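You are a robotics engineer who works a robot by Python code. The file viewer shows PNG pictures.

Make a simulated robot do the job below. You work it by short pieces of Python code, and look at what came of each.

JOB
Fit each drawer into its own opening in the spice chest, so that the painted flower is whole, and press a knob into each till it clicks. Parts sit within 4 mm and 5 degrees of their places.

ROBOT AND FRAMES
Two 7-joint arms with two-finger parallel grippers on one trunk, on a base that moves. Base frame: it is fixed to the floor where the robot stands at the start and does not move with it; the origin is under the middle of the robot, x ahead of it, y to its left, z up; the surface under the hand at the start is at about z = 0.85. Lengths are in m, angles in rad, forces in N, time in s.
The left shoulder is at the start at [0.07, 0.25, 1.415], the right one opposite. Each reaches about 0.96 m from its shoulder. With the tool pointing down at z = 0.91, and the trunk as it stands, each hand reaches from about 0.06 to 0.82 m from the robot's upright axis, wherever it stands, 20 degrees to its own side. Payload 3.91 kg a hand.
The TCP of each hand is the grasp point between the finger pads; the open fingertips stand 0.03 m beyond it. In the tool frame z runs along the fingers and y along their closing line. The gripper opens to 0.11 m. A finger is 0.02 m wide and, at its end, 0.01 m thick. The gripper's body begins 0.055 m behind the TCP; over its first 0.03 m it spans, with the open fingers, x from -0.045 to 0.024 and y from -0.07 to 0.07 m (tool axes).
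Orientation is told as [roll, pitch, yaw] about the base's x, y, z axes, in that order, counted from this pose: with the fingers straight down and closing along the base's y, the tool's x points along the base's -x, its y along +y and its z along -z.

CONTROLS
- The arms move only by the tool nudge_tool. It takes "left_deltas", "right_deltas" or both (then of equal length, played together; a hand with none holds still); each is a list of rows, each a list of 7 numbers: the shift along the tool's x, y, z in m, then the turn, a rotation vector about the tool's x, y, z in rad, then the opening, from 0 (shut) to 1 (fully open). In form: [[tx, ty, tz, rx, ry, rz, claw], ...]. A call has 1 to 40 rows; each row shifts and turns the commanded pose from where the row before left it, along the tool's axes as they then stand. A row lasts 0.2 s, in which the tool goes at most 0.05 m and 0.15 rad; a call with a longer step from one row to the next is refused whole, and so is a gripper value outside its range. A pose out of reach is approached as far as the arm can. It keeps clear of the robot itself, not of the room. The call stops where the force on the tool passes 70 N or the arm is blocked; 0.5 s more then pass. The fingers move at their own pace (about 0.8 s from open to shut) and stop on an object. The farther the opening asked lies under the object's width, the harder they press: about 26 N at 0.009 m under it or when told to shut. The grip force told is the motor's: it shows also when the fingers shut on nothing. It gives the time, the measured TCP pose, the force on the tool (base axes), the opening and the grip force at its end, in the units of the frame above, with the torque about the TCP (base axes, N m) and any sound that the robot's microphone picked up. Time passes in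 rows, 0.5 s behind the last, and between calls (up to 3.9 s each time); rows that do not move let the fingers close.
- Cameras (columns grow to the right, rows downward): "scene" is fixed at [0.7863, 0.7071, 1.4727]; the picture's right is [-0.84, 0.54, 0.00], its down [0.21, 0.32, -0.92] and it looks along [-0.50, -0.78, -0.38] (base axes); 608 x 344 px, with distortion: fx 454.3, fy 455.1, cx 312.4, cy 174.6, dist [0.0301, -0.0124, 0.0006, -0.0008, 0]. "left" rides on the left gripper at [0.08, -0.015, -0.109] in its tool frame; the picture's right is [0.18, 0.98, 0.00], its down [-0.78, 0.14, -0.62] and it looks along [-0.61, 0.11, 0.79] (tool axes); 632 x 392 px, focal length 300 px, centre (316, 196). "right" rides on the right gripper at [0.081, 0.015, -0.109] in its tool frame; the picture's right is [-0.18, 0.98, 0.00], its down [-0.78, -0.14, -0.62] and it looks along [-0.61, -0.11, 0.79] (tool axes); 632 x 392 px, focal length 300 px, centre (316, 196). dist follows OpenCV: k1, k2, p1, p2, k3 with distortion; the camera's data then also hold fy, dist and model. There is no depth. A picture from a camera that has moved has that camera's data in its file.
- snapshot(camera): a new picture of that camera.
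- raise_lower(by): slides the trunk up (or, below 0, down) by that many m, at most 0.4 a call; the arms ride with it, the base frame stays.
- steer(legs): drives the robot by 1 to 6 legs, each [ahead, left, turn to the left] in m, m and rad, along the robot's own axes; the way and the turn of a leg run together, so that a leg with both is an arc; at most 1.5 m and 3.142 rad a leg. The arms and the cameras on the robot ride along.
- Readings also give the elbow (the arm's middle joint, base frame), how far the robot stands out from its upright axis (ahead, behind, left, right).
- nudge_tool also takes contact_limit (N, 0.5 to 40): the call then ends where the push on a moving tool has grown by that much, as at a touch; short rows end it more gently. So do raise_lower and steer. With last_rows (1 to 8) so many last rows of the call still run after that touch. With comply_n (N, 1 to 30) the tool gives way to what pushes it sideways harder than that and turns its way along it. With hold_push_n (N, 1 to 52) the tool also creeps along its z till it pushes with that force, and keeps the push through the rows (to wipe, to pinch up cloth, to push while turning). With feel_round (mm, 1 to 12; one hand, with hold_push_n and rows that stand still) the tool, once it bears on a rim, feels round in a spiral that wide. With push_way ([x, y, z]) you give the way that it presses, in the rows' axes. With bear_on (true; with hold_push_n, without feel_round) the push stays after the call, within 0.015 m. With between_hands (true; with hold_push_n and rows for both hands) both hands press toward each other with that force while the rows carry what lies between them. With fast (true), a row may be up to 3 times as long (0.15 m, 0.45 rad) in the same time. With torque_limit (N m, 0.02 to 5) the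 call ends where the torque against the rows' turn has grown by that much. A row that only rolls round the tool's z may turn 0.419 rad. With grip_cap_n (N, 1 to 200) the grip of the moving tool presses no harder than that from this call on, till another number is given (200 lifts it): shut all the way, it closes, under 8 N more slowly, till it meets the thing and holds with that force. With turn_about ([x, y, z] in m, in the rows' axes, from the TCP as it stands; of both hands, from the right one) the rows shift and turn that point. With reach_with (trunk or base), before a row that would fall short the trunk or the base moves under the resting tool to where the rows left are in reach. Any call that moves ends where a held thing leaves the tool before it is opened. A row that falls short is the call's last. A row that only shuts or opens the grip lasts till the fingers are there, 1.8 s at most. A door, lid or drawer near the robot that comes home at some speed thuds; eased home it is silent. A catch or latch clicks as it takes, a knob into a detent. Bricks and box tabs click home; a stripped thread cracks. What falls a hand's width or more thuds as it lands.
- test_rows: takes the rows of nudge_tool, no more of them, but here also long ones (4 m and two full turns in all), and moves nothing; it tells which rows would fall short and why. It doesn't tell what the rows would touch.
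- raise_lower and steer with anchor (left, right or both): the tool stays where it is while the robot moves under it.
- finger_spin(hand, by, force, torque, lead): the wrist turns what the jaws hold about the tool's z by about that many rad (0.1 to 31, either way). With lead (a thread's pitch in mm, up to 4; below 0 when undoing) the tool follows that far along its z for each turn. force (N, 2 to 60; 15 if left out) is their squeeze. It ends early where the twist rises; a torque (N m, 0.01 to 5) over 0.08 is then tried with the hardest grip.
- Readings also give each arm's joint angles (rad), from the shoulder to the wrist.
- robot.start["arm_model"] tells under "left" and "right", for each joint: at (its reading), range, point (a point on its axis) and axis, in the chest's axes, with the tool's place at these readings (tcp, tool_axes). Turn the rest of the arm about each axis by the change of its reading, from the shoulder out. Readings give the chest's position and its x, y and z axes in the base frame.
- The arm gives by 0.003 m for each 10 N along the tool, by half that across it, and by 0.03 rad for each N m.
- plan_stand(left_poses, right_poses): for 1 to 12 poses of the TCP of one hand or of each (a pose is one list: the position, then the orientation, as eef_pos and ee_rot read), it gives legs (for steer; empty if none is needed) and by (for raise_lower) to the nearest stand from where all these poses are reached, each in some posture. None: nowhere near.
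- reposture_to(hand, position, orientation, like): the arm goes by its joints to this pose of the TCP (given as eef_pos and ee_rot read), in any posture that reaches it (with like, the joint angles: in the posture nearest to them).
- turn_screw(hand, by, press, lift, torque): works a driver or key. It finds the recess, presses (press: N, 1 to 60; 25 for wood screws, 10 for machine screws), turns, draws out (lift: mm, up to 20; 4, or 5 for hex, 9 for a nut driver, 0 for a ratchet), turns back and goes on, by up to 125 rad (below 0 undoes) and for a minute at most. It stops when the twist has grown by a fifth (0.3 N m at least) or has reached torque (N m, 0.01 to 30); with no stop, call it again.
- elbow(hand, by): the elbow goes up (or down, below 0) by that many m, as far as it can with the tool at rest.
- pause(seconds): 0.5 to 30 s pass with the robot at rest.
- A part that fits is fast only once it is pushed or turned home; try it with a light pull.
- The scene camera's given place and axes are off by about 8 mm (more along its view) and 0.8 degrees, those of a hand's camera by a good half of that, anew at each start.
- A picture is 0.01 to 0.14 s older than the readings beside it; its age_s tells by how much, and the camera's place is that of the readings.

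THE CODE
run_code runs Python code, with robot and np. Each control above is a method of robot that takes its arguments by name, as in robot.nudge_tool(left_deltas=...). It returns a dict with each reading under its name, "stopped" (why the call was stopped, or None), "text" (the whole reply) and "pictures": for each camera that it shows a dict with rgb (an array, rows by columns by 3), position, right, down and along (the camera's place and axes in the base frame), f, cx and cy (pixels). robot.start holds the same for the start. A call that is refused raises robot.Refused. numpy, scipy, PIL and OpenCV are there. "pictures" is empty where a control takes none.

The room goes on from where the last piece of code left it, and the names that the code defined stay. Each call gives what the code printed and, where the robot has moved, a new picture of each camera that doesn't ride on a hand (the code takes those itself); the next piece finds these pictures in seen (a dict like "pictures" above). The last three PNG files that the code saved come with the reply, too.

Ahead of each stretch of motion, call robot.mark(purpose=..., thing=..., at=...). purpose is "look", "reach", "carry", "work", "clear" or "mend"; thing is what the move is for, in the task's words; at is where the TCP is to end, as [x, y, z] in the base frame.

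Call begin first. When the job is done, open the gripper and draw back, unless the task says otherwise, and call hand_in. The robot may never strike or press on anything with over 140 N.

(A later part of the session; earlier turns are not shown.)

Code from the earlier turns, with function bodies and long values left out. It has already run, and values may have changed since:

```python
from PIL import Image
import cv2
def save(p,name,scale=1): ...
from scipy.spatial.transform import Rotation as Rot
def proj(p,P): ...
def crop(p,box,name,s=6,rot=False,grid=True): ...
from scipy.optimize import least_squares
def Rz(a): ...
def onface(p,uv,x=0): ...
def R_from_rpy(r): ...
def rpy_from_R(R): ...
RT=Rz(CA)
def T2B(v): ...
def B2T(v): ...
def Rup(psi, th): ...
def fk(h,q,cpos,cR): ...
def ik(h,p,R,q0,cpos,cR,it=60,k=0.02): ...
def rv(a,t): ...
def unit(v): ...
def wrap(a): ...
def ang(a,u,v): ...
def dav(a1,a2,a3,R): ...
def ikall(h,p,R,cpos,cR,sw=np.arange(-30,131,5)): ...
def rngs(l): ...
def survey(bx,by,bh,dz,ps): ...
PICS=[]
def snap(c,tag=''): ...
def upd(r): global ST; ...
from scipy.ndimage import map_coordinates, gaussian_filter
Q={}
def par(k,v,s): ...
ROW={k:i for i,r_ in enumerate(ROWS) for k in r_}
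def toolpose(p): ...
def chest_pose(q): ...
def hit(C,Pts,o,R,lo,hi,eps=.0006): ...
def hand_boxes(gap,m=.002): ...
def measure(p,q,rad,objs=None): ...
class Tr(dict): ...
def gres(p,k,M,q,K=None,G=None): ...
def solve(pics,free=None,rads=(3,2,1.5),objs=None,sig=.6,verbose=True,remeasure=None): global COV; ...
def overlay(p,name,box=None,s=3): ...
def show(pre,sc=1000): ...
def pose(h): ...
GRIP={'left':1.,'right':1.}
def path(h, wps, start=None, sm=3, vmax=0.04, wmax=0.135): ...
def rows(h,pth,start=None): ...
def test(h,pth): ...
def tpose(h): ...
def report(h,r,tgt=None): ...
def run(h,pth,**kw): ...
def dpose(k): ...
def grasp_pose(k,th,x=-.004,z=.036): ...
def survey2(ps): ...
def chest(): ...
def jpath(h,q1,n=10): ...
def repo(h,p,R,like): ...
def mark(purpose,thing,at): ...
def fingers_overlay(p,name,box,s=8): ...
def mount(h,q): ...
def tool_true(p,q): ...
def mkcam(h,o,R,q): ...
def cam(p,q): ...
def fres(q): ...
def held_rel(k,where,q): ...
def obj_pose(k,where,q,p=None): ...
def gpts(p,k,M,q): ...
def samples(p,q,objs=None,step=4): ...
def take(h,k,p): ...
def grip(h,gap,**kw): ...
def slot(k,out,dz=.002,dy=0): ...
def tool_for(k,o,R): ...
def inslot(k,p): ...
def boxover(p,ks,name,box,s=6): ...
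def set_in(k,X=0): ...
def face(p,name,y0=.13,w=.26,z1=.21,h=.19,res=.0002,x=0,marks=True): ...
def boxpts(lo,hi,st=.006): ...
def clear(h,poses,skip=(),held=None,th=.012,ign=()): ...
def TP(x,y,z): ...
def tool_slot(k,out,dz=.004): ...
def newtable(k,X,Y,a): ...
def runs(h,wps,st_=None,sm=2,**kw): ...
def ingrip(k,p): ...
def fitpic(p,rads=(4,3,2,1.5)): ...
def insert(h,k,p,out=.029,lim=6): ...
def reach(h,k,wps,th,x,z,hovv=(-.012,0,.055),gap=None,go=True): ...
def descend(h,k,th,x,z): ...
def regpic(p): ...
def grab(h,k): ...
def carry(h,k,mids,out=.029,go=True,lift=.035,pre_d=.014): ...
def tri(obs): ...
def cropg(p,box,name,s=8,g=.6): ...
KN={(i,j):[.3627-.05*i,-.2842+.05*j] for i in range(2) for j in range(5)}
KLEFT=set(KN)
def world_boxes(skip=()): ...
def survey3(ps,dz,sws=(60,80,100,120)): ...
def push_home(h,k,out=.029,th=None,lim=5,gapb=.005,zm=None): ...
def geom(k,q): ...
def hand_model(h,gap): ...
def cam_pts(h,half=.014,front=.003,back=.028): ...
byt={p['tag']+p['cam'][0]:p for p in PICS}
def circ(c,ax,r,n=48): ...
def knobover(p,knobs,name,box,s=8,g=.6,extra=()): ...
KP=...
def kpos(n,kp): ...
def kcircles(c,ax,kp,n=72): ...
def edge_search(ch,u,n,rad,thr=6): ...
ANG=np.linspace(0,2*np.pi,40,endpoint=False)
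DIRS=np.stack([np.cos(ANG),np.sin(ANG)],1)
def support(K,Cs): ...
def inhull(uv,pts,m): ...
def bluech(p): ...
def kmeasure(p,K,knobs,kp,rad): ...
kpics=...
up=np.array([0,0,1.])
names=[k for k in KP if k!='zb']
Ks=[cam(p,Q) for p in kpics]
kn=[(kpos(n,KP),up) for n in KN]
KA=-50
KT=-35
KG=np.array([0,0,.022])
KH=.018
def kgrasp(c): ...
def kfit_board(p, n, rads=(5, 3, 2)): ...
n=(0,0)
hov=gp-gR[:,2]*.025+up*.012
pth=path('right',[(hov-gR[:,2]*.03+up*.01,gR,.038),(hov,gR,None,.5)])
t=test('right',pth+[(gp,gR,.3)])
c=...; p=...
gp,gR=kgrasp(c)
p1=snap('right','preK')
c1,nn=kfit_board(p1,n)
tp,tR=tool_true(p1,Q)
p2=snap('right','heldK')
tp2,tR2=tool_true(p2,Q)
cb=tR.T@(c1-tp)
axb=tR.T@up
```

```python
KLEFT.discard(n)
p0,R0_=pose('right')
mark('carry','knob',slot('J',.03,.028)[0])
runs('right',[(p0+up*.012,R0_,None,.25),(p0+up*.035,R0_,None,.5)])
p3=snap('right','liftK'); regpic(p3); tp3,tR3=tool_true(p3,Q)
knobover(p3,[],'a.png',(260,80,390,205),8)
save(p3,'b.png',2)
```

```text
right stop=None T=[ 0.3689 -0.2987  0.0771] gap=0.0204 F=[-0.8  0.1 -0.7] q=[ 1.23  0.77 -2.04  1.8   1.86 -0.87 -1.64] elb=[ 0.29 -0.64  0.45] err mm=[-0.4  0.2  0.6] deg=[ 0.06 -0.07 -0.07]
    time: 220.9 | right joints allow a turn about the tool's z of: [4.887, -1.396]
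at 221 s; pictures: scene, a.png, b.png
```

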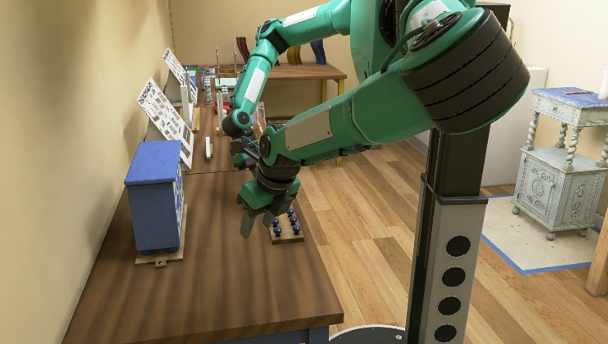

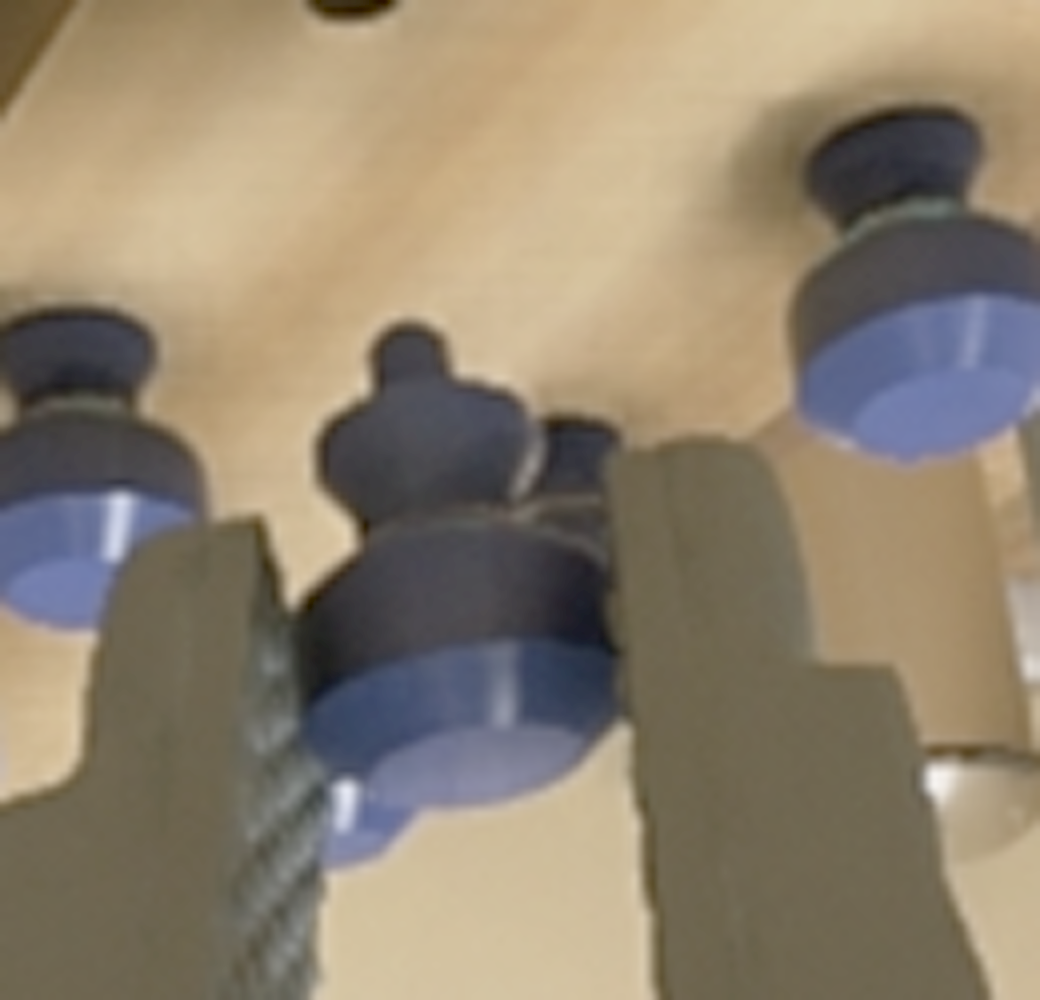

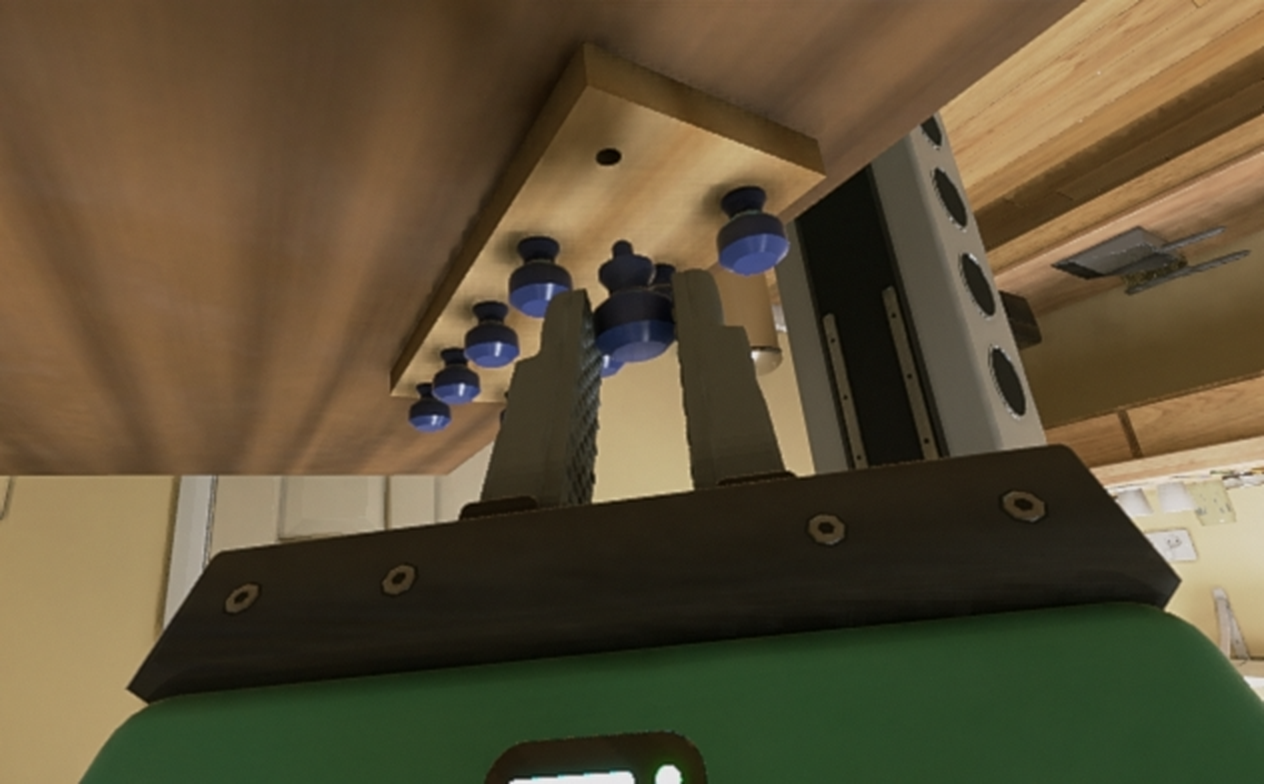

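```python
def edge_rgb(p,u,n,rad,thr=7):
    if 'sm' not in p: p['sm']=gaussian_filter(255*(p['rgb'].astype(np.float32)/255)**.8,(.5,.5,0))
    ds=np.arange(-rad-1,rad+1.01,.25); tg=np.stack([-n[:,1],n[:,0]],1)
    X=u[:,None,None,:]+ds[None,:,None,None]*n[:,None,None,:]+np.array([-.6,0,.6])[None,None,:,None]*tg[:,None,None,:]
    v=np.stack([map_coordinates(p['sm'][...,c],[X[...,1],X[...,0]],order=1,mode='nearest').mean(2) for c in range(3)],-1)
    g=gaussian_filter(np.linalg.norm(v[:,4:]-v[:,:-4],axis=2),(0,1)); d=ds[2:-2]; out=np.full(len(u),np.nan)
    for i,gi in enumerate(g):
        pk=[j for j in range(1,len(gi)-1) if gi[j]>=gi[j-1] and gi[j]>gi[j+1] and gi[j]>thr]
        if pk:
            j=max(pk,key=lambda j:gi[j]**.6*np.exp(-.5*(d[j]/rad)**2)); out[i]=d[j]+.125*(gi[j-1]-gi[j+1])/(gi[j-1]-2*gi[j]+gi[j+1])
    return out
KS=dict(z1=.024,r1=.0066,z2=.020,r2=.0105,z3=.0135,r3=.0104,z4=.001,r4=.0068,pl=.007,pr=.0026)
def kparts(c,ax,s):
    C=lambda z,r:circ(c+ax*z,ax,r,72)
    peg=[C(-s['pl']+s['pr']*(1-np.cos(a)),s['pr']*np.sin(a)+1e-6) for a in np.linspace(0,np.pi/2,7)]+[C(0,s['pr'])]
    return {'head':[C(s['z1'],s['r1']),C(s['z2'],s['r2']),C(s['z3'],s['r3'])],'rim':[C(s['z2'],s['r2'])],'fl':[C(0,s['r4']),C(s['z4'],s['r4'])],'peg':peg}
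AX0=np.array([np.sin(np.radians(KT)),0,-np.cos(np.radians(KT))])
def kpose(v):
    ax=Rot.from_rotvec(v[3]*np.array([0,1.,0])+v[4]*np.cross(AX0,[0,1,0])).apply(AX0); return v[:3]-ax*KH,ax
def kheld_meas(p,K,v,s,rad,peg=True):
    c,ax=kpose(v); P_=kparts(c,ax,s); a2=unit(proj(K,c-ax*.005)-proj(K,c)); M={}
    for nme,lo in (('head',None),('rim',.35),('fl',-.1),('peg',0.05)):
        if nme=='peg' and not peg: continue
        hs,u,X=support(K,P_[nme]); dd=DIRS@a2; ok=(dd<-.55) if nme=='head' else (dd>lo)
        if nme=='fl': ok&=~inhull(proj(K,np.concatenate(P_['peg'])),u,2)
        d=edge_rgb(p,u,DIRS,rad); ok&=np.isfinite(d); M[nme]=(ok,hs+d)
    return M
def kheld_res(K,v,s,M):
    P_=kparts(*kpose(v),s); return np.concatenate([(support(K,P_[n])[0]-hm)[ok] for n,(ok,hm) in M.items()])
def kheld(p,v0,peg=True,rads=(4,3,2,1.5),sg=(.0005,.0008,.0005,.02,.06),name=None):
    K=mkcam('right',np.zeros(3),np.eye(3),Q); v=v0.copy()
    for rad in rads:
        M=kheld_meas(p,K,v,KS,rad,peg)
        s_=least_squares(lambda v:np.r_[kheld_res(K,v,KS,M)/.8,(v-v0)/np.array(sg)],v,loss='soft_l1',x_scale=np.array(sg)); v=s_.x
    r=kheld_res(K,v,KS,M); c,ax=kpose(v)
    print('held mm',(v[:3]*1000).round(1),'tilt deg',np.degrees(v[3:]).round(1),'tip',((c-ax*KS['pl'])*1000).round(1),{n:int(o.sum()) for n,(o,_) in M.items()},'res %.2f'%(np.median(np.abs(r))*1.48))
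    if name: kdraw(p,v,name)
    return v,M
def kdraw(p,v,name,box=(270,90,370,195),s=8,extra=()):
    K=mkcam('right',np.zeros(3),np.eye(3),Q); x0,y0,x1,y1=box
    im=cv2.resize(p['rgb'].astype(np.uint8)[y0:y1,x0:x1],None,fx=s,fy=s,interpolation=cv2.INTER_CUBIC); im=np.clip(255*(im/255.)**.7,0,255).astype(np.uint8)
    for C in kparts(*kpose(v),KS).values():
        for u in (support(K,C)[1]-[x0,y0]+.5)*s-.5: cv2.circle(im,tuple(np.round(u).astype(int)),1,(255,0,0),-1)
    for e in extra:
        for u in (e-[x0,y0]+.5)*s-.5: cv2.circle(im,tuple(np.round(u).astype(int)),1,(0,255,0),-1)
    if name: Image.fromarray(im).save(name)
    return im
g1=tR.T@(c1+up*KH-tp); vpre=np.r_[g1,0,0]; v0=np.r_[g1[0],0,g1[2],0,0]
K=mkcam('right',np.zeros(3),np.eye(3),Q); v3=v0.copy(); nm=[k for k in KS if k not in('z3','r3','z4')]
for rad in (4,3,2,1.5):
    M1=kheld_meas(p1,K,vpre,KS,rad,False); M3=kheld_meas(p3,K,v3,KS,rad)
    def f(x):
        s=dict(KS); s.update(zip(nm,x[5:])); return np.r_[kheld_res(K,vpre,s,M1)/.8,kheld_res(K,x[:5],s,M3)/.8,(x[:5]-v0)/[.0005,.0008,.0005,.02,.06],(x[5:]-[KS[k] for k in nm])/.001]
    s_=least_squares(f,np.r_[v3,[KS[k] for k in nm]],loss='soft_l1',x_scale=.001); v3=s_.x[:5]; KS.update(zip(nm,s_.x[5:]))
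print({k:round(float(v)*1000,2) for k,v in KS.items()})
v2,_=kheld(p2,v0,False,name='a.png'); v3,_=kheld(p3,v0,name='b.png'); kdraw(p1,vpre,'c.png');
```

```text
{'z1': 23.54, 'r1': 7.29, 'z2': 19.97, 'r2': 10.89, 'z3': 13.5, 'r3': 10.4, 'z4': 1.0, 'r4': 6.96, 'pl': 7.96, 'pr': 2.72}
held mm [-1.1  0.2 22.2] tilt deg [1.3 2.9] tip [14.2 -1.1 43.1] {'head': 13, 'rim': 14, 'fl': 17} res 0.32
held mm [-1.2  0.1 22.4] tilt deg [0.7 2.5] tip [13.9 -1.  43.5] {'head': 13, 'rim': 15, 'fl': 17, 'peg': 19} res 0.21
at 221 s; pictures: a.png, b.png, c.png
```

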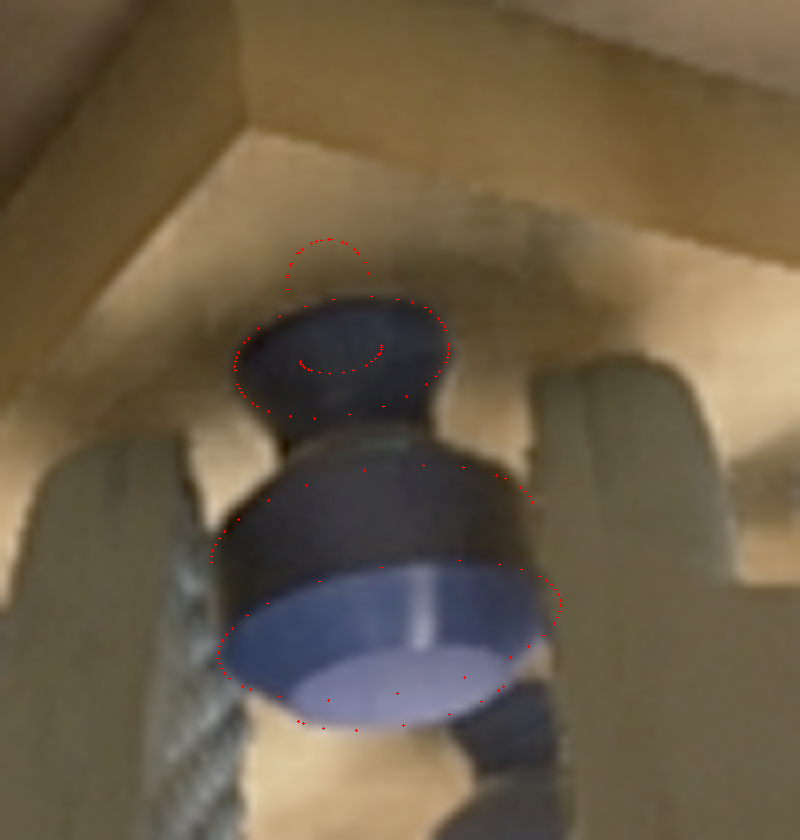

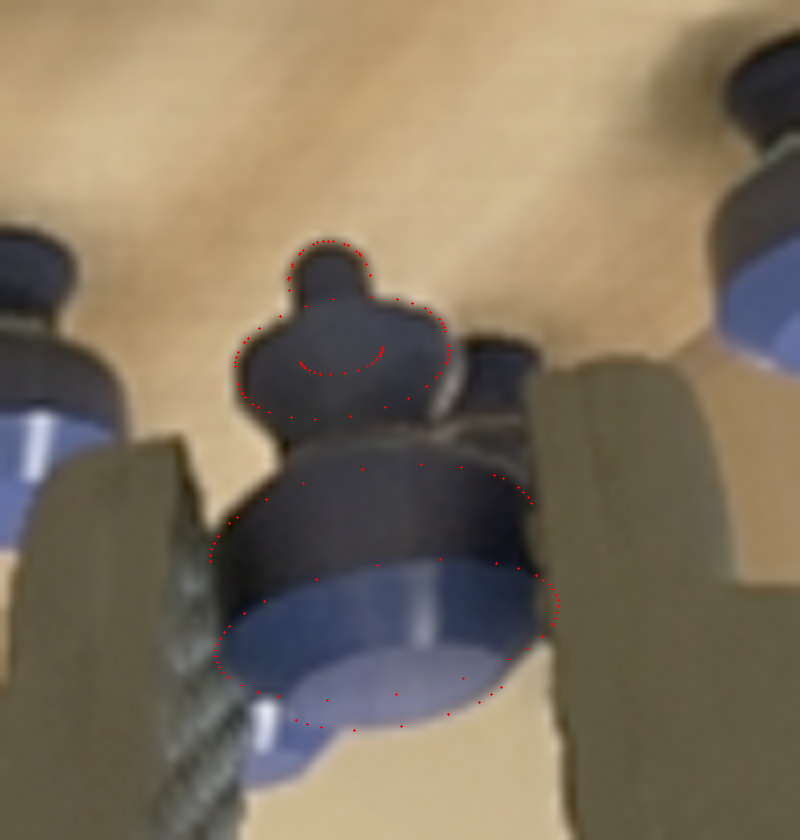

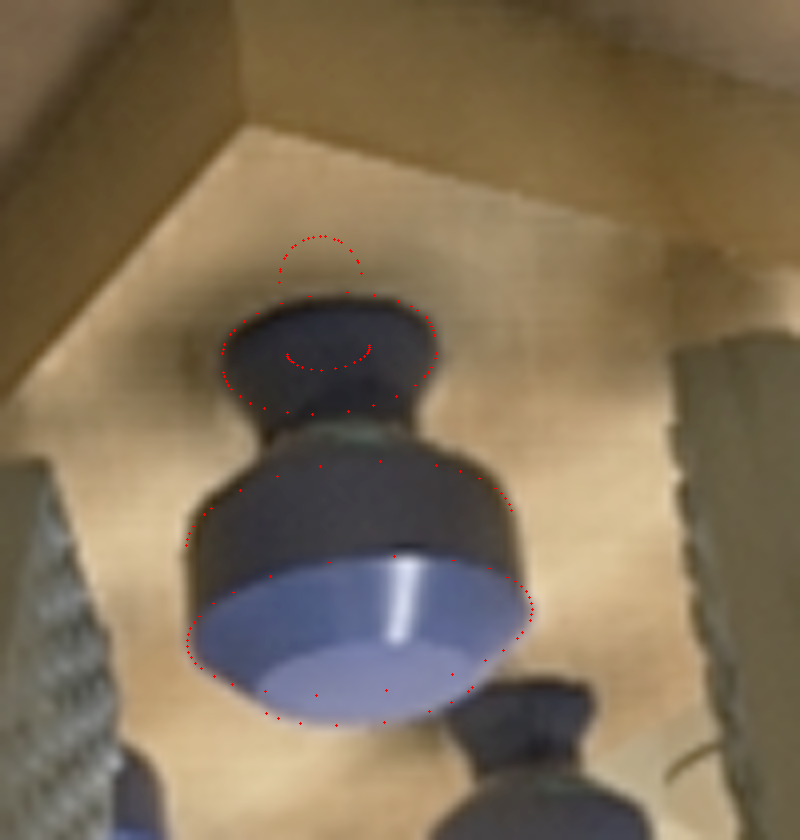

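```python
HOLE={k:[(Q['c.%sl'%k]+Q['c.%sr'%k])/2,(Q['c.z%d0'%ROW[k]]+Q['c.z%d1'%ROW[k]])/2] for k in 'ABCDEFGHIJ'}
def hole3(k,x=0):
    o,R=chest_pose(Q); return o+R@[x,*HOLE[k]]
def ktool(v,tip):
    c,ax=kpose(v); ex=chest_pose(Q)[1][:,0]; R=Rup(0,90+KT); d=R@(-ax)
    R=Rot.from_rotvec(np.cross(d,ex)).as_matrix()@R
    return tip-R@(c-ax*KS['pl']),R
a=ktool(v3,hole3('J',-.009)); ex=chest_pose(Q)[1][:,0]
wps=[(TP(.44,-.26,.105),Rup(-25,5),None),(a[0]-ex*.03+up*.003,a[1],None),(*a,None,.3)]
pth=path('right',wps); clear('right',pth,th=.02); e=ktool(v3,hole3('J',.008)); clear('right',[(*e,.02/.11)],th=.02); t=test('right',pth+[(*e,GRIP['right'])]); print(len(pth),t)
if t.startswith('every'):
    mark('carry','knob',e[0]); run('right',pth)
    p=snap('right','kJ'); p['use_filled']=True; fitpic(p); overlay(p,'a.png',s=2)
    v4,_=kheld(p,v3,name='b.png')
    face(p,'c.png',y0=.08,w=.18,z1=.15,h=.125,res=.00015)
```

```text
clearance {} of 19
clearance {('finger', 'chest'): (np.float64(4.7), 0)} of 1
19 every row is in reach
right stop=None T=[ 0.557  -0.1941  0.0736] gap=0.0204 F=[ 0.4 -0.4  0.5] q=[ 1.2   0.29 -2.19  1.71 -0.01 -1.27 -1.04] elb=[ 0.38 -0.49  0.41] err mm=[ 1.4  0.6 -0.5] deg=[-0.06 -0.22  0.08]
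    time: 225.1 | right joints allow a turn about the tool's z of: [5.411, -2.269]
kJ {'c': 291} res 0.33 dp [-0.4 -0.5 -0.5 -1.2 -0.7  0.5]
held mm [-1.2  0.3 22.3] tilt deg [1.  2.5] tip [14.1 -0.8 43.3] {'head': 12, 'rim': 8, 'fl': 16, 'peg': 19} res 0.22
at 225 s; pictures: scene, a.png, b.png, c.png
```

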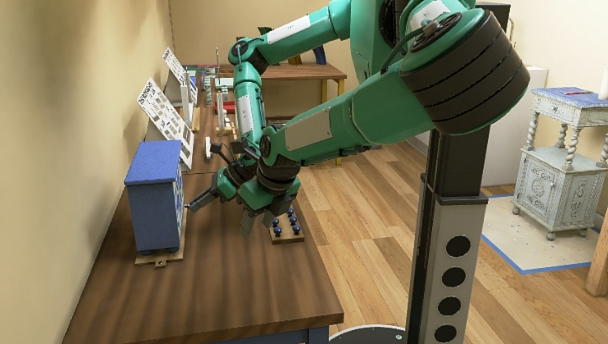

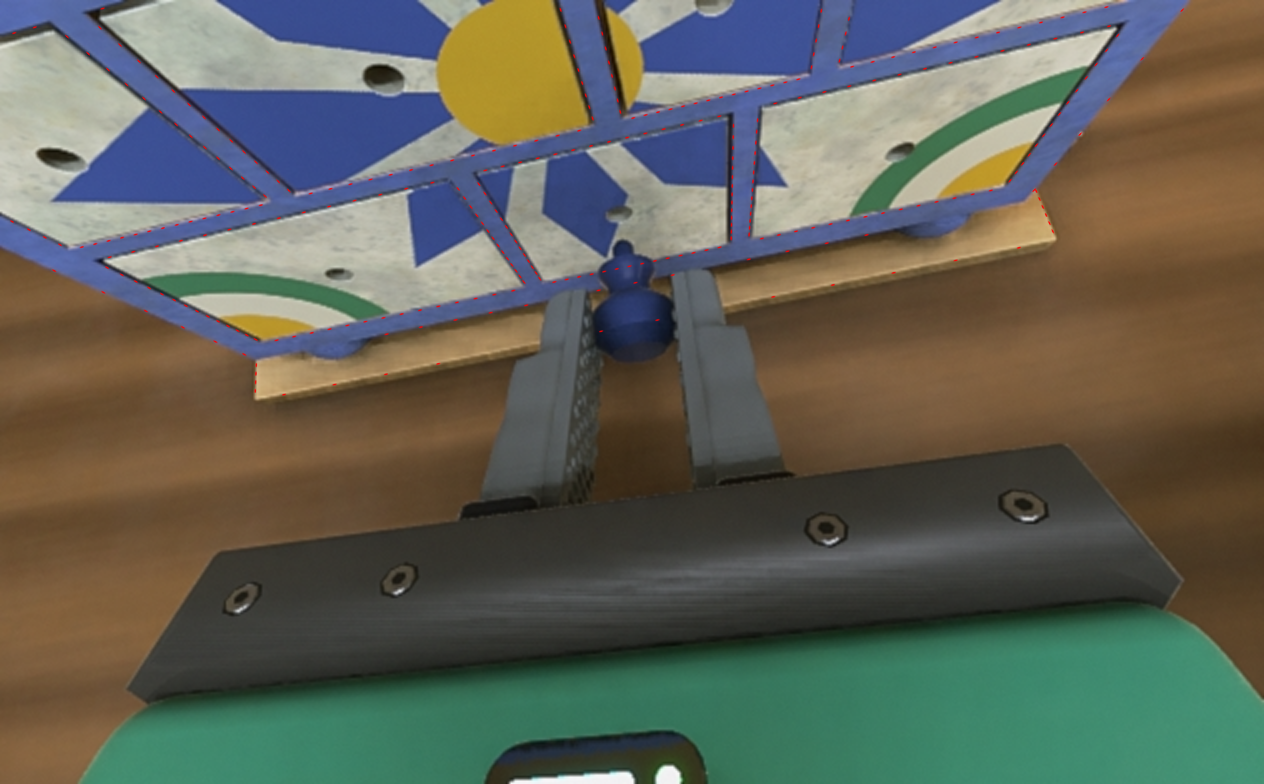

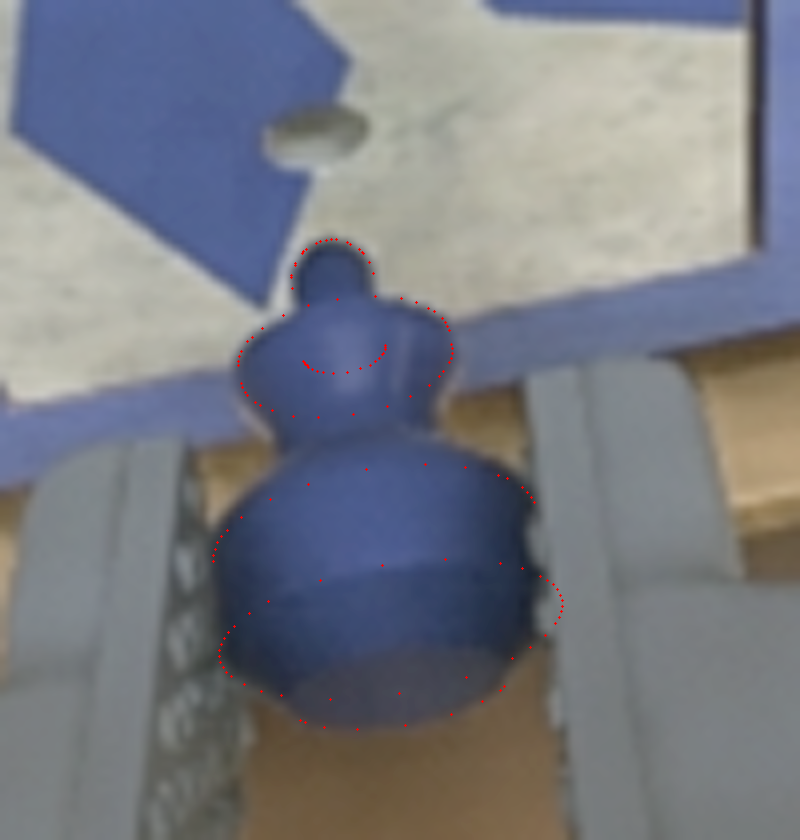

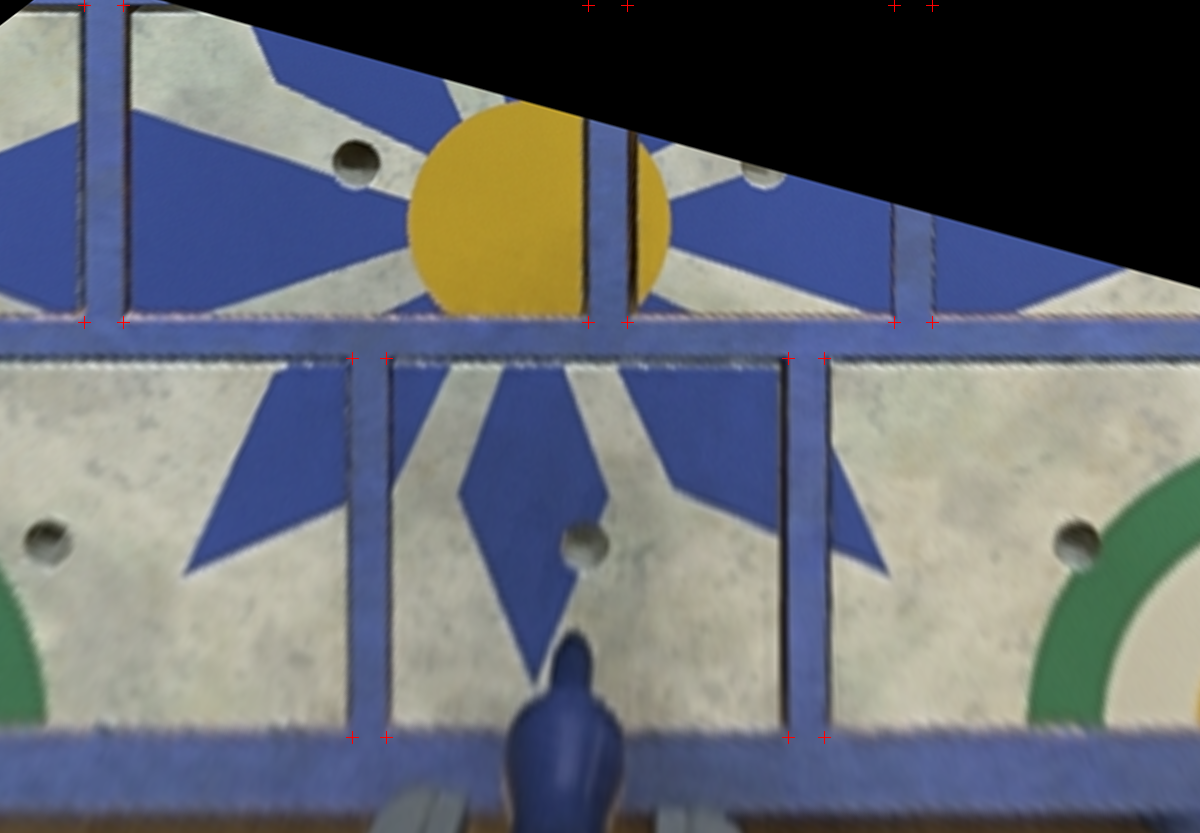

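```python
def holefit(p,k,rads=(4,3,2,1.5)):
    K=cam(p,Q); o,R=chest_pose(Q); v0=np.array(HOLE[k]); v=v0.copy()
    C=lambda v:[circ(o+R@[0,*v],R[:,0],.0036,72)]
    for rad in rads:
        hs,u,X=support(K,C(v))
        a=np.linspace(0,2*np.pi,28,endpoint=False); X=o+np.stack([0*a,v[0]+.0036*np.cos(a),v[1]+.0036*np.sin(a)],1)@R.T
        u=proj(K,X); t=np.roll(u,-1,0)-np.roll(u,1,0); nn=np.stack([t[:,1],-t[:,0]],1); nn/=np.linalg.norm(nn,axis=1,keepdims=True)
        if u[:,1].min()<2 or u[:,0].min()<3 or u[:,0].max()>628: return None
        d=edge_rgb(p,u,nn,rad,10); ok=np.isfinite(d); um=u+np.nan_to_num(d)[:,None]*nn; vb=v.copy()
        f=lambda w:np.r_[((proj(K,X+R@[0,*(w-vb)])-um)*nn).sum(1)[ok]/.5,(w-v0)/[.002,.001]]
        s_=least_squares(f,v,loss='soft_l1',x_scale=.001); v=s_.x
    return v,ok.sum(),np.median(np.abs(s_.fun))*.74
for k in HOLE: HOLE[k][1]+=.0004
for k in 'JABIF':
    r_=holefit(p,k); print(k,np.array(HOLE[k]),r_)
HOLE['J']=list(holefit(p,'J')[0])
def tipnow(v,st_):
    c,ax=kpose(v); o,R=chest_pose(Q); return R.T@(st_[0]+st_[1]@(c-ax*KS['pl'])-o),R.T@st_[1]@(-ax)
st_=tool_true(p,Q); t_,d_=tipnow(v4,st_); print('tip rel hole mm',((t_-[0,*HOLE['J']])*1000).round(1),d_)
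a=ktool(v4,hole3('J',-.003)); e=ktool(v4,hole3('J',.0095))
mark('work','knob',ktool(v4,hole3('J',.008))[0])
r=runs('right',[(*a,None,.06),(*e,None,.05)],st_,sm=1,contact_limit=10)
p5=snap('right','kJ2'); p5['use_filled']=True; fitpic(p5); v5,_=kheld(p5,v4,False,name='a.png')
t_,d_=tipnow(v5,tool_true(p5,Q)); print('tip rel hole mm',((t_-[0,*HOLE['J']])*1000).round(1),d_)
```

```text
J [-0.0081  0.0681] (array([-0.0076,  0.0682]), np.int64(28), np.float64(0.16127059834414617))
A [-0.0817  0.0681] (array([-0.0815,  0.0682]), np.int64(28), np.float64(0.38290895953937026))
B [0.0733 0.0681] (array([0.0728, 0.0686]), np.int64(28), np.float64(0.3641082216799553))
I [0.0265 0.1259] (array([0.0267, 0.1253]), np.int64(28), np.float64(0.3518911380576919))
F [0.0933 0.1259] (array([0.0932, 0.1254]), np.int64(28), np.float64(0.3355540818195618))
tip rel hole mm [-8.2  0.4 -0.2] [1.     0.0007 0.0095]
right stop=None T=[ 0.5707 -0.1928  0.0757] gap=0.0204 F=[-3.  -1.8 -0.5] q=[ 1.21  0.28 -2.17  1.68  0.02 -1.23 -1.05] elb=[ 0.38 -0.49  0.41] err mm=[-3.5  1.1  1.1] deg=[-0.04  0.1  -0.23]
    time: 227.4 | right joints allow a turn about the tool's z of: [5.236, -2.269]
kJ2 {'c': 309} res 0.41 dp [-0.4  0.1  1.4  0.6  0.5 -0.7]
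held mm [-1.1  0.3 22.4] tilt deg [1.3 2.7] tip [14.2 -0.9 43.3] {'head': 11, 'rim': 9, 'fl': 17} res 0.29
tip rel hole mm [ 7.4  0.9 -0.1] [1.     0.0013 0.0028]
at 227 s; pictures: scene, a.png
```

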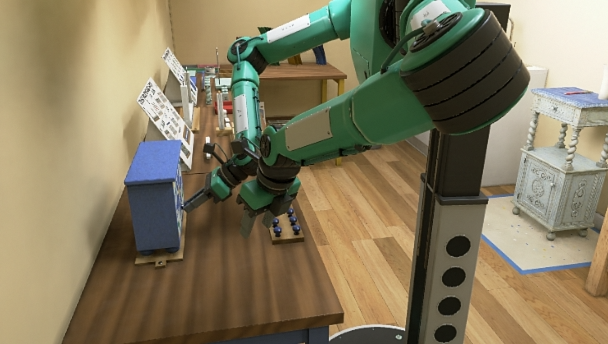

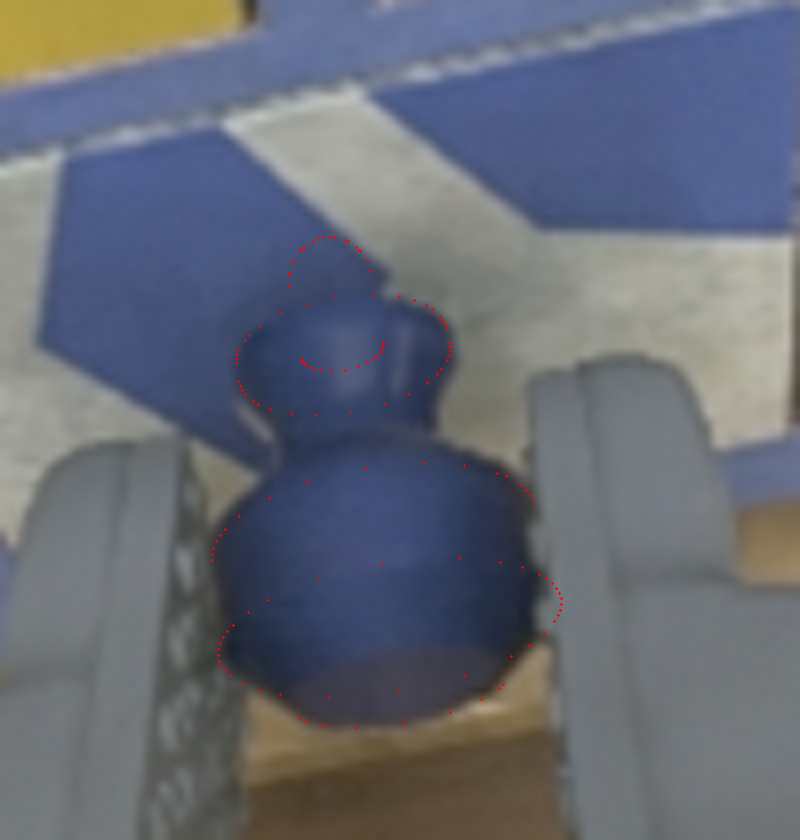

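```python
p0,R0_=pose('right')
mark('work','knob',p0+ex*.002)
r=runs('right',[(p0+ex*.005-up*.0006,R0_,None,.03)],sm=1,contact_limit=15)
print(r['text'])
p5=snap('right','kJ3'); p5['use_filled']=True; fitpic(p5); v5,_=kheld(p5,v4,False,name='a.png')
t_,d_=tipnow(v5,tool_true(p5,Q)); print('tip rel hole mm',((t_-[0,*HOLE['J']])*1000).round(1),d_)
```

```text
right stop=None T=[ 0.5729 -0.1941  0.076 ] gap=0.0204 F=[-10.   -3.1   0.5] q=[ 1.21  0.28 -2.17  1.67  0.03 -1.22 -1.06] elb=[ 0.39 -0.48  0.41] err mm=[-2.9 -1.2  0.9] deg=[-0.09  0.23  0.26]
    time: 228.7 | right joints allow a turn about the tool's z of: [5.236, -2.269] | heard: snap
time: 228.7
left_eef_pos: [0.4601, 0.0076, 1.0527]
left_ee_rot: [-0.001, 0.441, 1.829]
left_force: [-0.3, -0.7, 0.2]
left_ft_torque: [-0.01, 0.03, -0.01]
left_finger_gap: 0.0463
left_gripper_force: 0.1
left_joint angles: [1.459, 1.396, -2.138, 2.339, -2.258, 0.696, 0.347]
left_elbow: [0.4149, 0.415, 1.3946]
right_eef_pos: [0.473, -0.377, 0.9339]
right_ee_rot: [0.005, 0.936, 2.756]
right_force: [-10.5, 0.5, 0.5]
right_ft_torque: [-0.02, 0.15, -0.02]
right_finger_gap: 0.0204
right_gripper_force: 25.8
right_joint angles: [1.208, 0.281, -2.171, 1.669, 0.031, -1.222, -1.061]
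right_elbow: [0.1991, -0.5848, 1.2665]
right joints allow a turn about the tool's z of: [5.236, -2.269]
trunk travel left (down, up): [-0.85, 0.09]
robot x, y, heading: [-0.0235, -0.0785, -0.484]
stands out: [0.605, 0.29, 0.719, 0.423]
chest position: [-0.0186, -0.0824, 1.415]
chest axes: [[0.8849, -0.4657, -0.0015], [0.4657, 0.8849, -0.0007], [0.0017, -0.0001, 1.0]]
heard: snap
kJ3 {'c': 309} res 0.34 dp [-1.2 -0.3  1.  -0.5 -0.3  1. ]
held mm [-1.2  0.3 22.4] tilt deg [1.3 2.6] tip [14.2 -0.9 43.2] {'head': 11, 'rim': 9, 'fl': 17} res 0.34
tip rel hole mm [ 8.4  0.3 -0.6] [ 1.      0.0015 -0.0007]
at 229 s; pictures: scene, a.png
```

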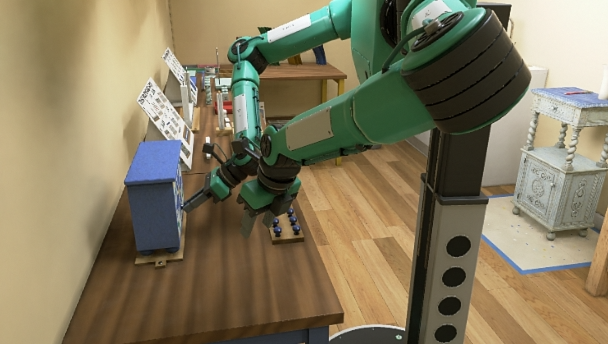

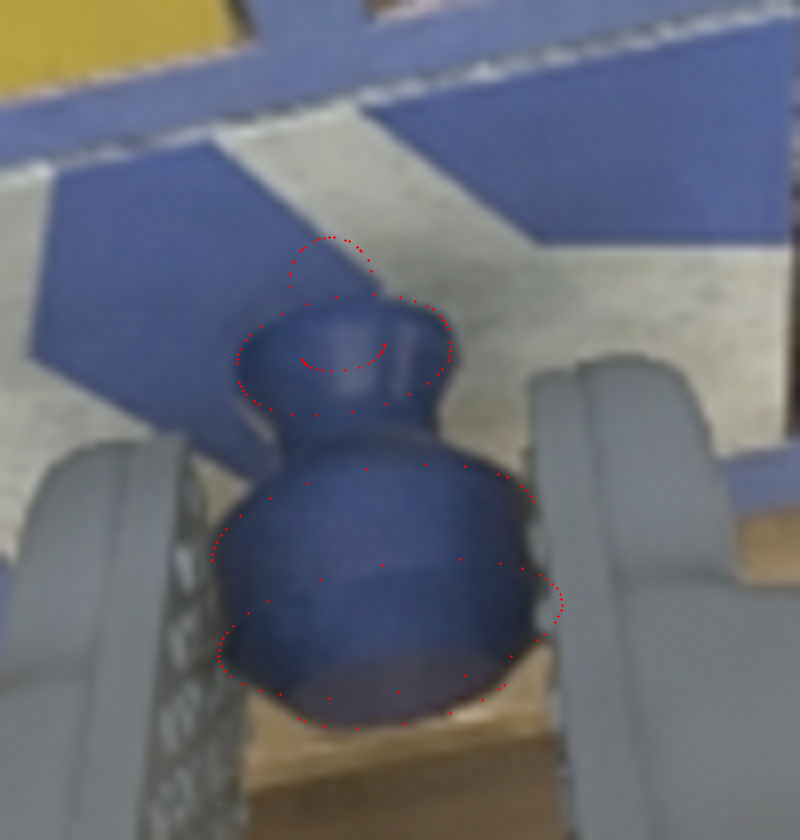

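```python
def face_samples(p,k,x,Y,Z):
    o,R=chest_pose(Q); X=o+np.stack([0*Y+x,Y,Z],1)@R.T; K=cam(p,Q); u=proj(K,X)
    ok=np.isfinite(u).all(1)&(u[:,0]>2)&(u[:,0]<629)&(u[:,1]>2)&(u[:,1]<389); u=np.nan_to_num(u)
    to,tR_=tool_true(p,Q)
    for lo,hi in hand_boxes(p['state'][p['cam']+'_finger_gap'],.002)+[((-.014,-.013,.005),(.022,.013,.046))]: ok&=~hit(K['position'],X-R[:,0]*.002,to,tR_,lo,hi)
    ok&=~hit(K['position'],X,o,R,*geom('c',Q)[1][1])
    f=gaussian_filter(p['rgb'].astype(np.float32),(.7,.7,0))
    return np.stack([map_coordinates(f[...,c],[u[:,1],u[:,0]],order=1) for c in range(3)],1),ok
def drawer_out(p,pref,k):
    Y,Z=[a.ravel() for a in np.meshgrid(np.arange(Q['c.%sr'%k]+.003,Q['c.%sl'%k]-.003,.0007),np.arange(Q['c.z%d0'%ROW[k]]+.003,Q['c.z%d1'%ROW[k]]-.004,.0007))]
    a,oa=face_samples(pref,k,0,Y,Z); xs=np.arange(-.008,.0021,.00025); sc=[]
    for x in xs:
        b,ob=face_samples(p,k,x,Y,Z); m=oa&ob; A=a[m]-a[m].mean(0); B=b[m]-b[m].mean(0); sc.append((A*B).sum()/np.sqrt((A*A).sum()*(B*B).sum()))
    i=int(np.argmax(sc)); print('drawer',k,'stands out mm %.2f ncc %.2f n %d'%(-xs[i]*1000,sc[i],m.sum())); return -xs[i]
p0,R0_=pose('right')
mark('work','knob',p0-ex*.004)
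r=runs('right',[(p0-ex*.008+up*.0006,R0_,None,.08)],sm=1,contact_limit=15)
p6=snap('right','kJ4'); p6['use_filled']=True; fitpic(p6); drawer_out(p6,p5,'J')
t_,d_=tipnow(v5,tool_true(p6,Q)); print('tip rel hole mm',((t_-[0,*HOLE['J']])*1000).round(1),d_)
crop(p6,(210,70,420,200),'a.png',6)
```

```text
right stop=None T=[ 0.5704 -0.1942  0.0758] gap=0.0204 F=[-0.1 -1.  -2.3] q=[ 1.21  0.29 -2.17  1.68  0.02 -1.24 -1.06] elb=[ 0.39 -0.48  0.41] err mm=[ 5.5 -0.2 -0.8] deg=[ 0.13 -0.12  0.07]
    time: 230.0 | right joints allow a turn about the tool's z of: [5.236, -2.269]
kJ4 {'c': 311} res 0.33 dp [ 0.1 -0.7  1.3 -1.9  1.   1.1]
drawer J stands out mm 0.75 ncc 0.99 n 1686
tip rel hole mm [7.1 0.4 0.8] [1.     0.0013 0.0026]
at 230 s; pictures: scene, a.png
```

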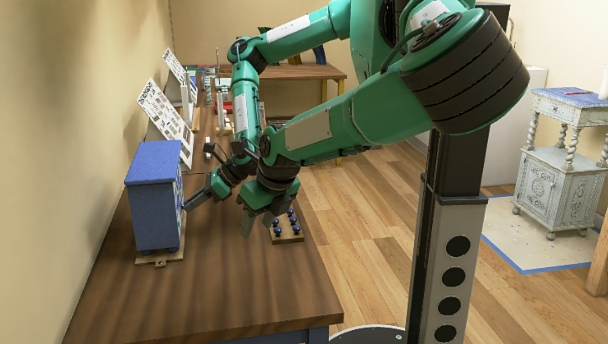

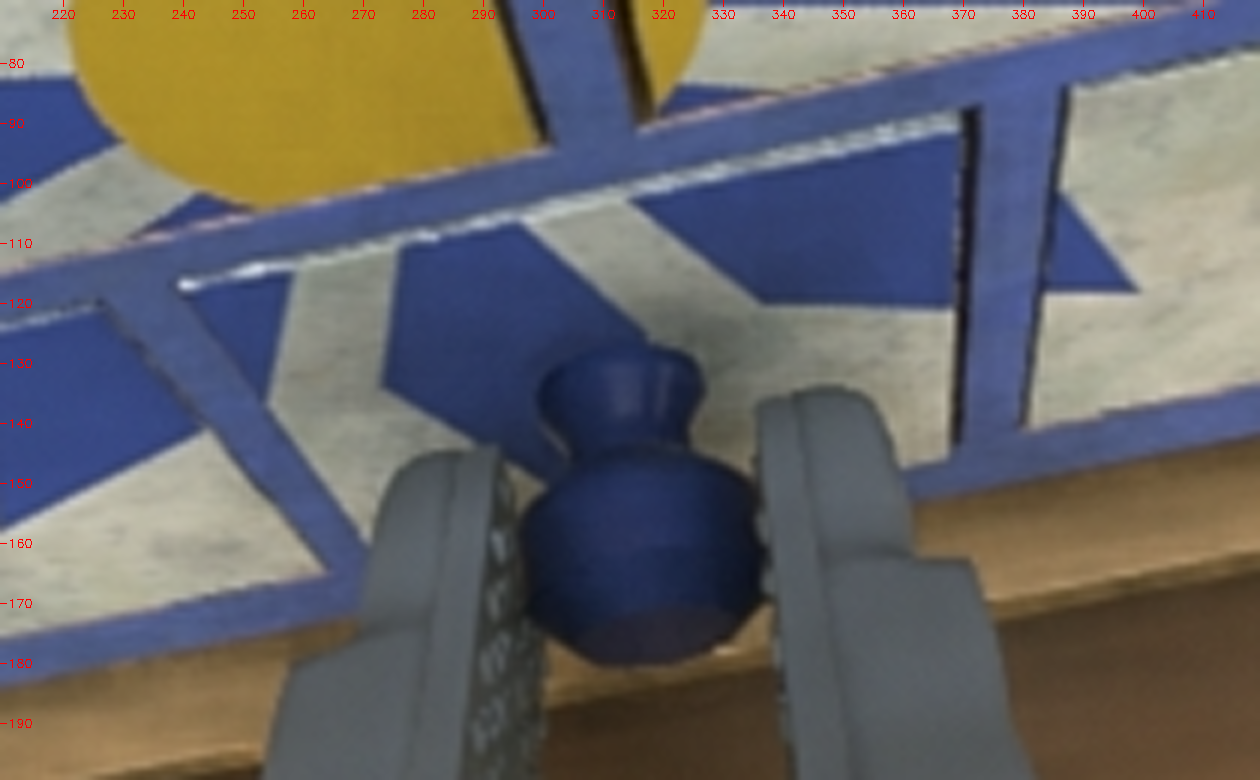

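```python
DONE=[]
_wb3=world_boxes
def world_boxes(skip=()):
    W=_wb3(skip); o,R=chest_pose(Q)
    for k in DONE:
        if k not in list(skip): y,z=HOLE[k]; W.append(('kn'+k,o,R,(-.0245,y-.011,z-.011),(0,y+.011,z+.011)))
    return W
def kback(k,p,v):
    st_=tool_true(p,Q); t_,d_=tipnow(v,st_); dx=float(np.clip(.0082-t_[0],0,.006))+.0018; dz=float(np.clip(HOLE[k][1]-t_[2],-.001,.001))
    e=(st_[0]+ex*dx+up*dz,st_[1]); mark('work','knob',st_[0]+ex*(dx-.0018))
    r=runs('right',[(*e,None,.06)],st_,sm=1); DONE.append(k); return r
def kleave(nxt):
    p0,R0_=pose('right'); g=.036
    mark('clear','knob',p0-ex*.035)
    pth=[(p0,R0_,g/.11)]; GRIP['right']=g/.11
    wps=[(p0-ex*.03+up*.006,R0_,None,.5)]
    if nxt is None: return pth,wps
    gp,gR=kgrasp(kpos(nxt,KP)); hov=gp-gR[:,2]*.012+up*.014
    mid=(p0-ex*.03+hov)/2; mid[2]=max(mid[2],hov[2]+.035)
    wps+=[(mid,Rup(KA/2,8),None),(hov-gR[:,2]*.02+up*.008,gR,None),(hov,gR,None,.5)]
    tail=path('right',wps); clear('right',tail,th=.004); t=test('right',pth+tail+[(gp,gR,g/.11)])
    if not t.startswith('every'): print(t); return None
    run('right',pth)
    mark('reach','knob',gp); run('right',path('right',wps))
    p=snap('right','hovK'); c,nn=kfit_board(p,nxt); return p,c,nn
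def kpick(n,p,c):
    gp,gR=kgrasp(c); mark('reach','knob',gp)
    runs('right',[(gp+up*.005-gR[:,2]*.003,gR,None,.35),(gp,gR,None,.25)],tool_true(p,Q))
    p1=snap('right','preK'); c1,nn=kfit_board(p1,n); tp,tR=tool_true(p1,Q); g1=tR.T@(c1+up*KH-tp); print('grip point in tool mm',(g1*1000).round(1))
    if np.abs(g1-KG).max()>.004 or nn<25: print('not closing'); return None
    dy=float(g1[1]) if abs(g1[1])>.0005 else 0.
    rw=([[0,dy,0,0,0,0,.03/.11]] if dy else [])+[[0,0,0,0,0,0,.0105/.11]]
    r=upd(robot.nudge_tool(right_deltas=rw)); GRIP['right']=.0105/.11; report('right',r)
    p2=snap('right','heldK'); regpic(p2); KLEFT.discard(n)
    v,_=kheld(p2,np.r_[g1[0]-.0003,0.0001,g1[2],0,0],False,name='b.png',sg=(.0006,.0008,.0006,.02,.06)); return v
def kcarry(k,v):
    p0,R0_=pose('right'); a=ktool(v,hole3(k,-.009)); e=ktool(v,hole3(k,.008))
    mid=(p0+a[0]-ex*.03)/2; mid[2]=max(mid[2],p0[2]+.055)
    wps=[(p0+up*.012,R0_,None,.3),(p0+up*.032,R0_,None,.7),(mid,Rup(KA/2,8),None),(a[0]-ex*.03+up*.003,a[1],None),(*a,None,.3)]
    pth=path('right',wps); clear('right',pth+[(*e,GRIP['right'])],th=.004); t=test('right',pth+[(*e,GRIP['right'])])
    if not t.startswith('every'): print(t); return None
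    mark('carry','knob',e[0]); run('right',pth)
    p=snap('right','k'+k); p['use_filled']=True; fitpic(p); overlay(p,'a.png',s=2)
    v,_=kheld(p,v); hf=holefit(p,k); print('hole',np.array(HOLE[k]),hf)
    if hf is not None and hf[1]>15 and np.abs(hf[0]-HOLE[k]).max()<.002: HOLE[k]=list(hf[0])
    o,R=chest_pose(Q); kdraw(p,v,'c.png',(270,80,370,195),7,[proj(cam(p,Q),circ(hole3(k),R[:,0],.0036,24))])
    t_,d_=tipnow(v,tool_true(p,Q)); print('tip rel hole mm',((t_-[0,*HOLE[k]])*1000).round(1),d_)
    return p,v
kback('J',p6,v5)
res_=kleave((1,0))
if res_ and res_[2]>25:
    v=kpick((1,0),*res_[:2])
    if v is not None: cur=kcarry('A',v)
```

```text
right stop=None T=[ 0.5715 -0.1943  0.0747] gap=0.0204 F=[-2.8 -0.5 -0.1] q=[ 1.2   0.28 -2.17  1.67  0.02 -1.23 -1.06] elb=[ 0.39 -0.49  0.41] err mm=[-3.2 -0.7  0.2] deg=[ 0.02 -0.16  0.23]
    time: 231.1 | right joints allow a turn about the tool's z of: [5.236, -2.269]
clearance {} of 19
right stop=None T=[ 0.5746 -0.1942  0.074 ] gap=0.0362 F=[0.2 0.3 0.3] q=[ 1.21  0.28 -2.17  1.67  0.02 -1.23 -1.06] elb=[ 0.39 -0.48  0.41] err mm=[ 3.2  0.1 -0.7] deg=[-0.07  0.   -0.09]
    time: 231.8 | right joints allow a turn about the tool's z of: [5.236, -2.269]
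right stop=None T=[ 0.3241 -0.3016  0.0671] gap=0.0362 F=[ 0.4 -0.5 -0.5] q=[ 1.07  0.86 -1.91  1.89  1.69 -0.9  -1.58] elb=[ 0.24 -0.66  0.42] err mm=[-0.9  1.   2.3] deg=[ 0.38 -0.17 -0.13]
    time: 236.1 | right joints allow a turn about the tool's z of: [4.887, -1.396]
knob (1, 0) shift mm [-0.6  1.7  1.6] pts 268 66 res 0.23
right stop=None T=[ 0.319  -0.2964  0.0407] gap=0.0362 F=[-0.7  0.9  0.2] q=[ 1.03  0.83 -1.92  1.85  1.66 -0.87 -1.57] elb=[ 0.24 -0.65  0.4 ] err mm=[-1.1 -0.9 -1.9] deg=[-0.1   0.04 -0.08]
    time: 237.6 | right joints allow a turn about the tool's z of: [4.887, -1.396]
knob (1, 0) shift mm [-0.5 -0.1 -0.1] pts 196 71 res 0.23
grip point in tool mm [ 1.2 -0.2 21.1]
right stop=None T=[ 0.319  -0.2959  0.041 ] gap=0.0203 F=[ 0.4 -0.6 -0.7] q=[ 1.03  0.83 -1.92  1.85  1.66 -0.87 -1.57] elb=[ 0.24 -0.65  0.4 ]
    time: 238.1 | right joints allow a turn about the tool's z of: [4.887, -1.396]
held mm [ 1.2 -0.3 21.5] tilt deg [ 0.1 -0.8] tip [16.1  0.1 42.7] {'head': 12, 'rim': 16, 'fl': 18} res 0.34
clearance {} of 22
right stop=None T=[ 0.5557 -0.2688  0.0712] gap=0.0203 F=[ 0.1 -0.3 -0.4] q=[ 1.19  0.49 -2.18  1.77 -0.14 -1.13 -1.08] elb=[ 0.34 -0.56  0.41] err mm=[ 1.   0.8 -0.6] deg=[-0.14  0.34  0.14]
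    time: 242.7 | right joints allow a turn about the tool's z of: [5.76, -2.269]
kA {'c': 242} res 0.29 dp [-0.7 -0.6 -0.3 -0.8 -1.1 -0.2]
held mm [ 1.1 -0.  21.5] tilt deg [0.9 0.2] tip [16.3 -0.1 42.5] {'head': 13, 'rim': 11, 'fl': 16, 'peg': 19} res 0.34
hole [-0.0817  0.0681] (array([-0.0819,  0.0679]), np.int64(28), np.float64(0.27569966929351375))
tip rel hole mm [-8.6  1.9 -0.9] [0.9998 0.0205 0.0069]
at 243 s; pictures: scene, b.png, a.png, c.png
```

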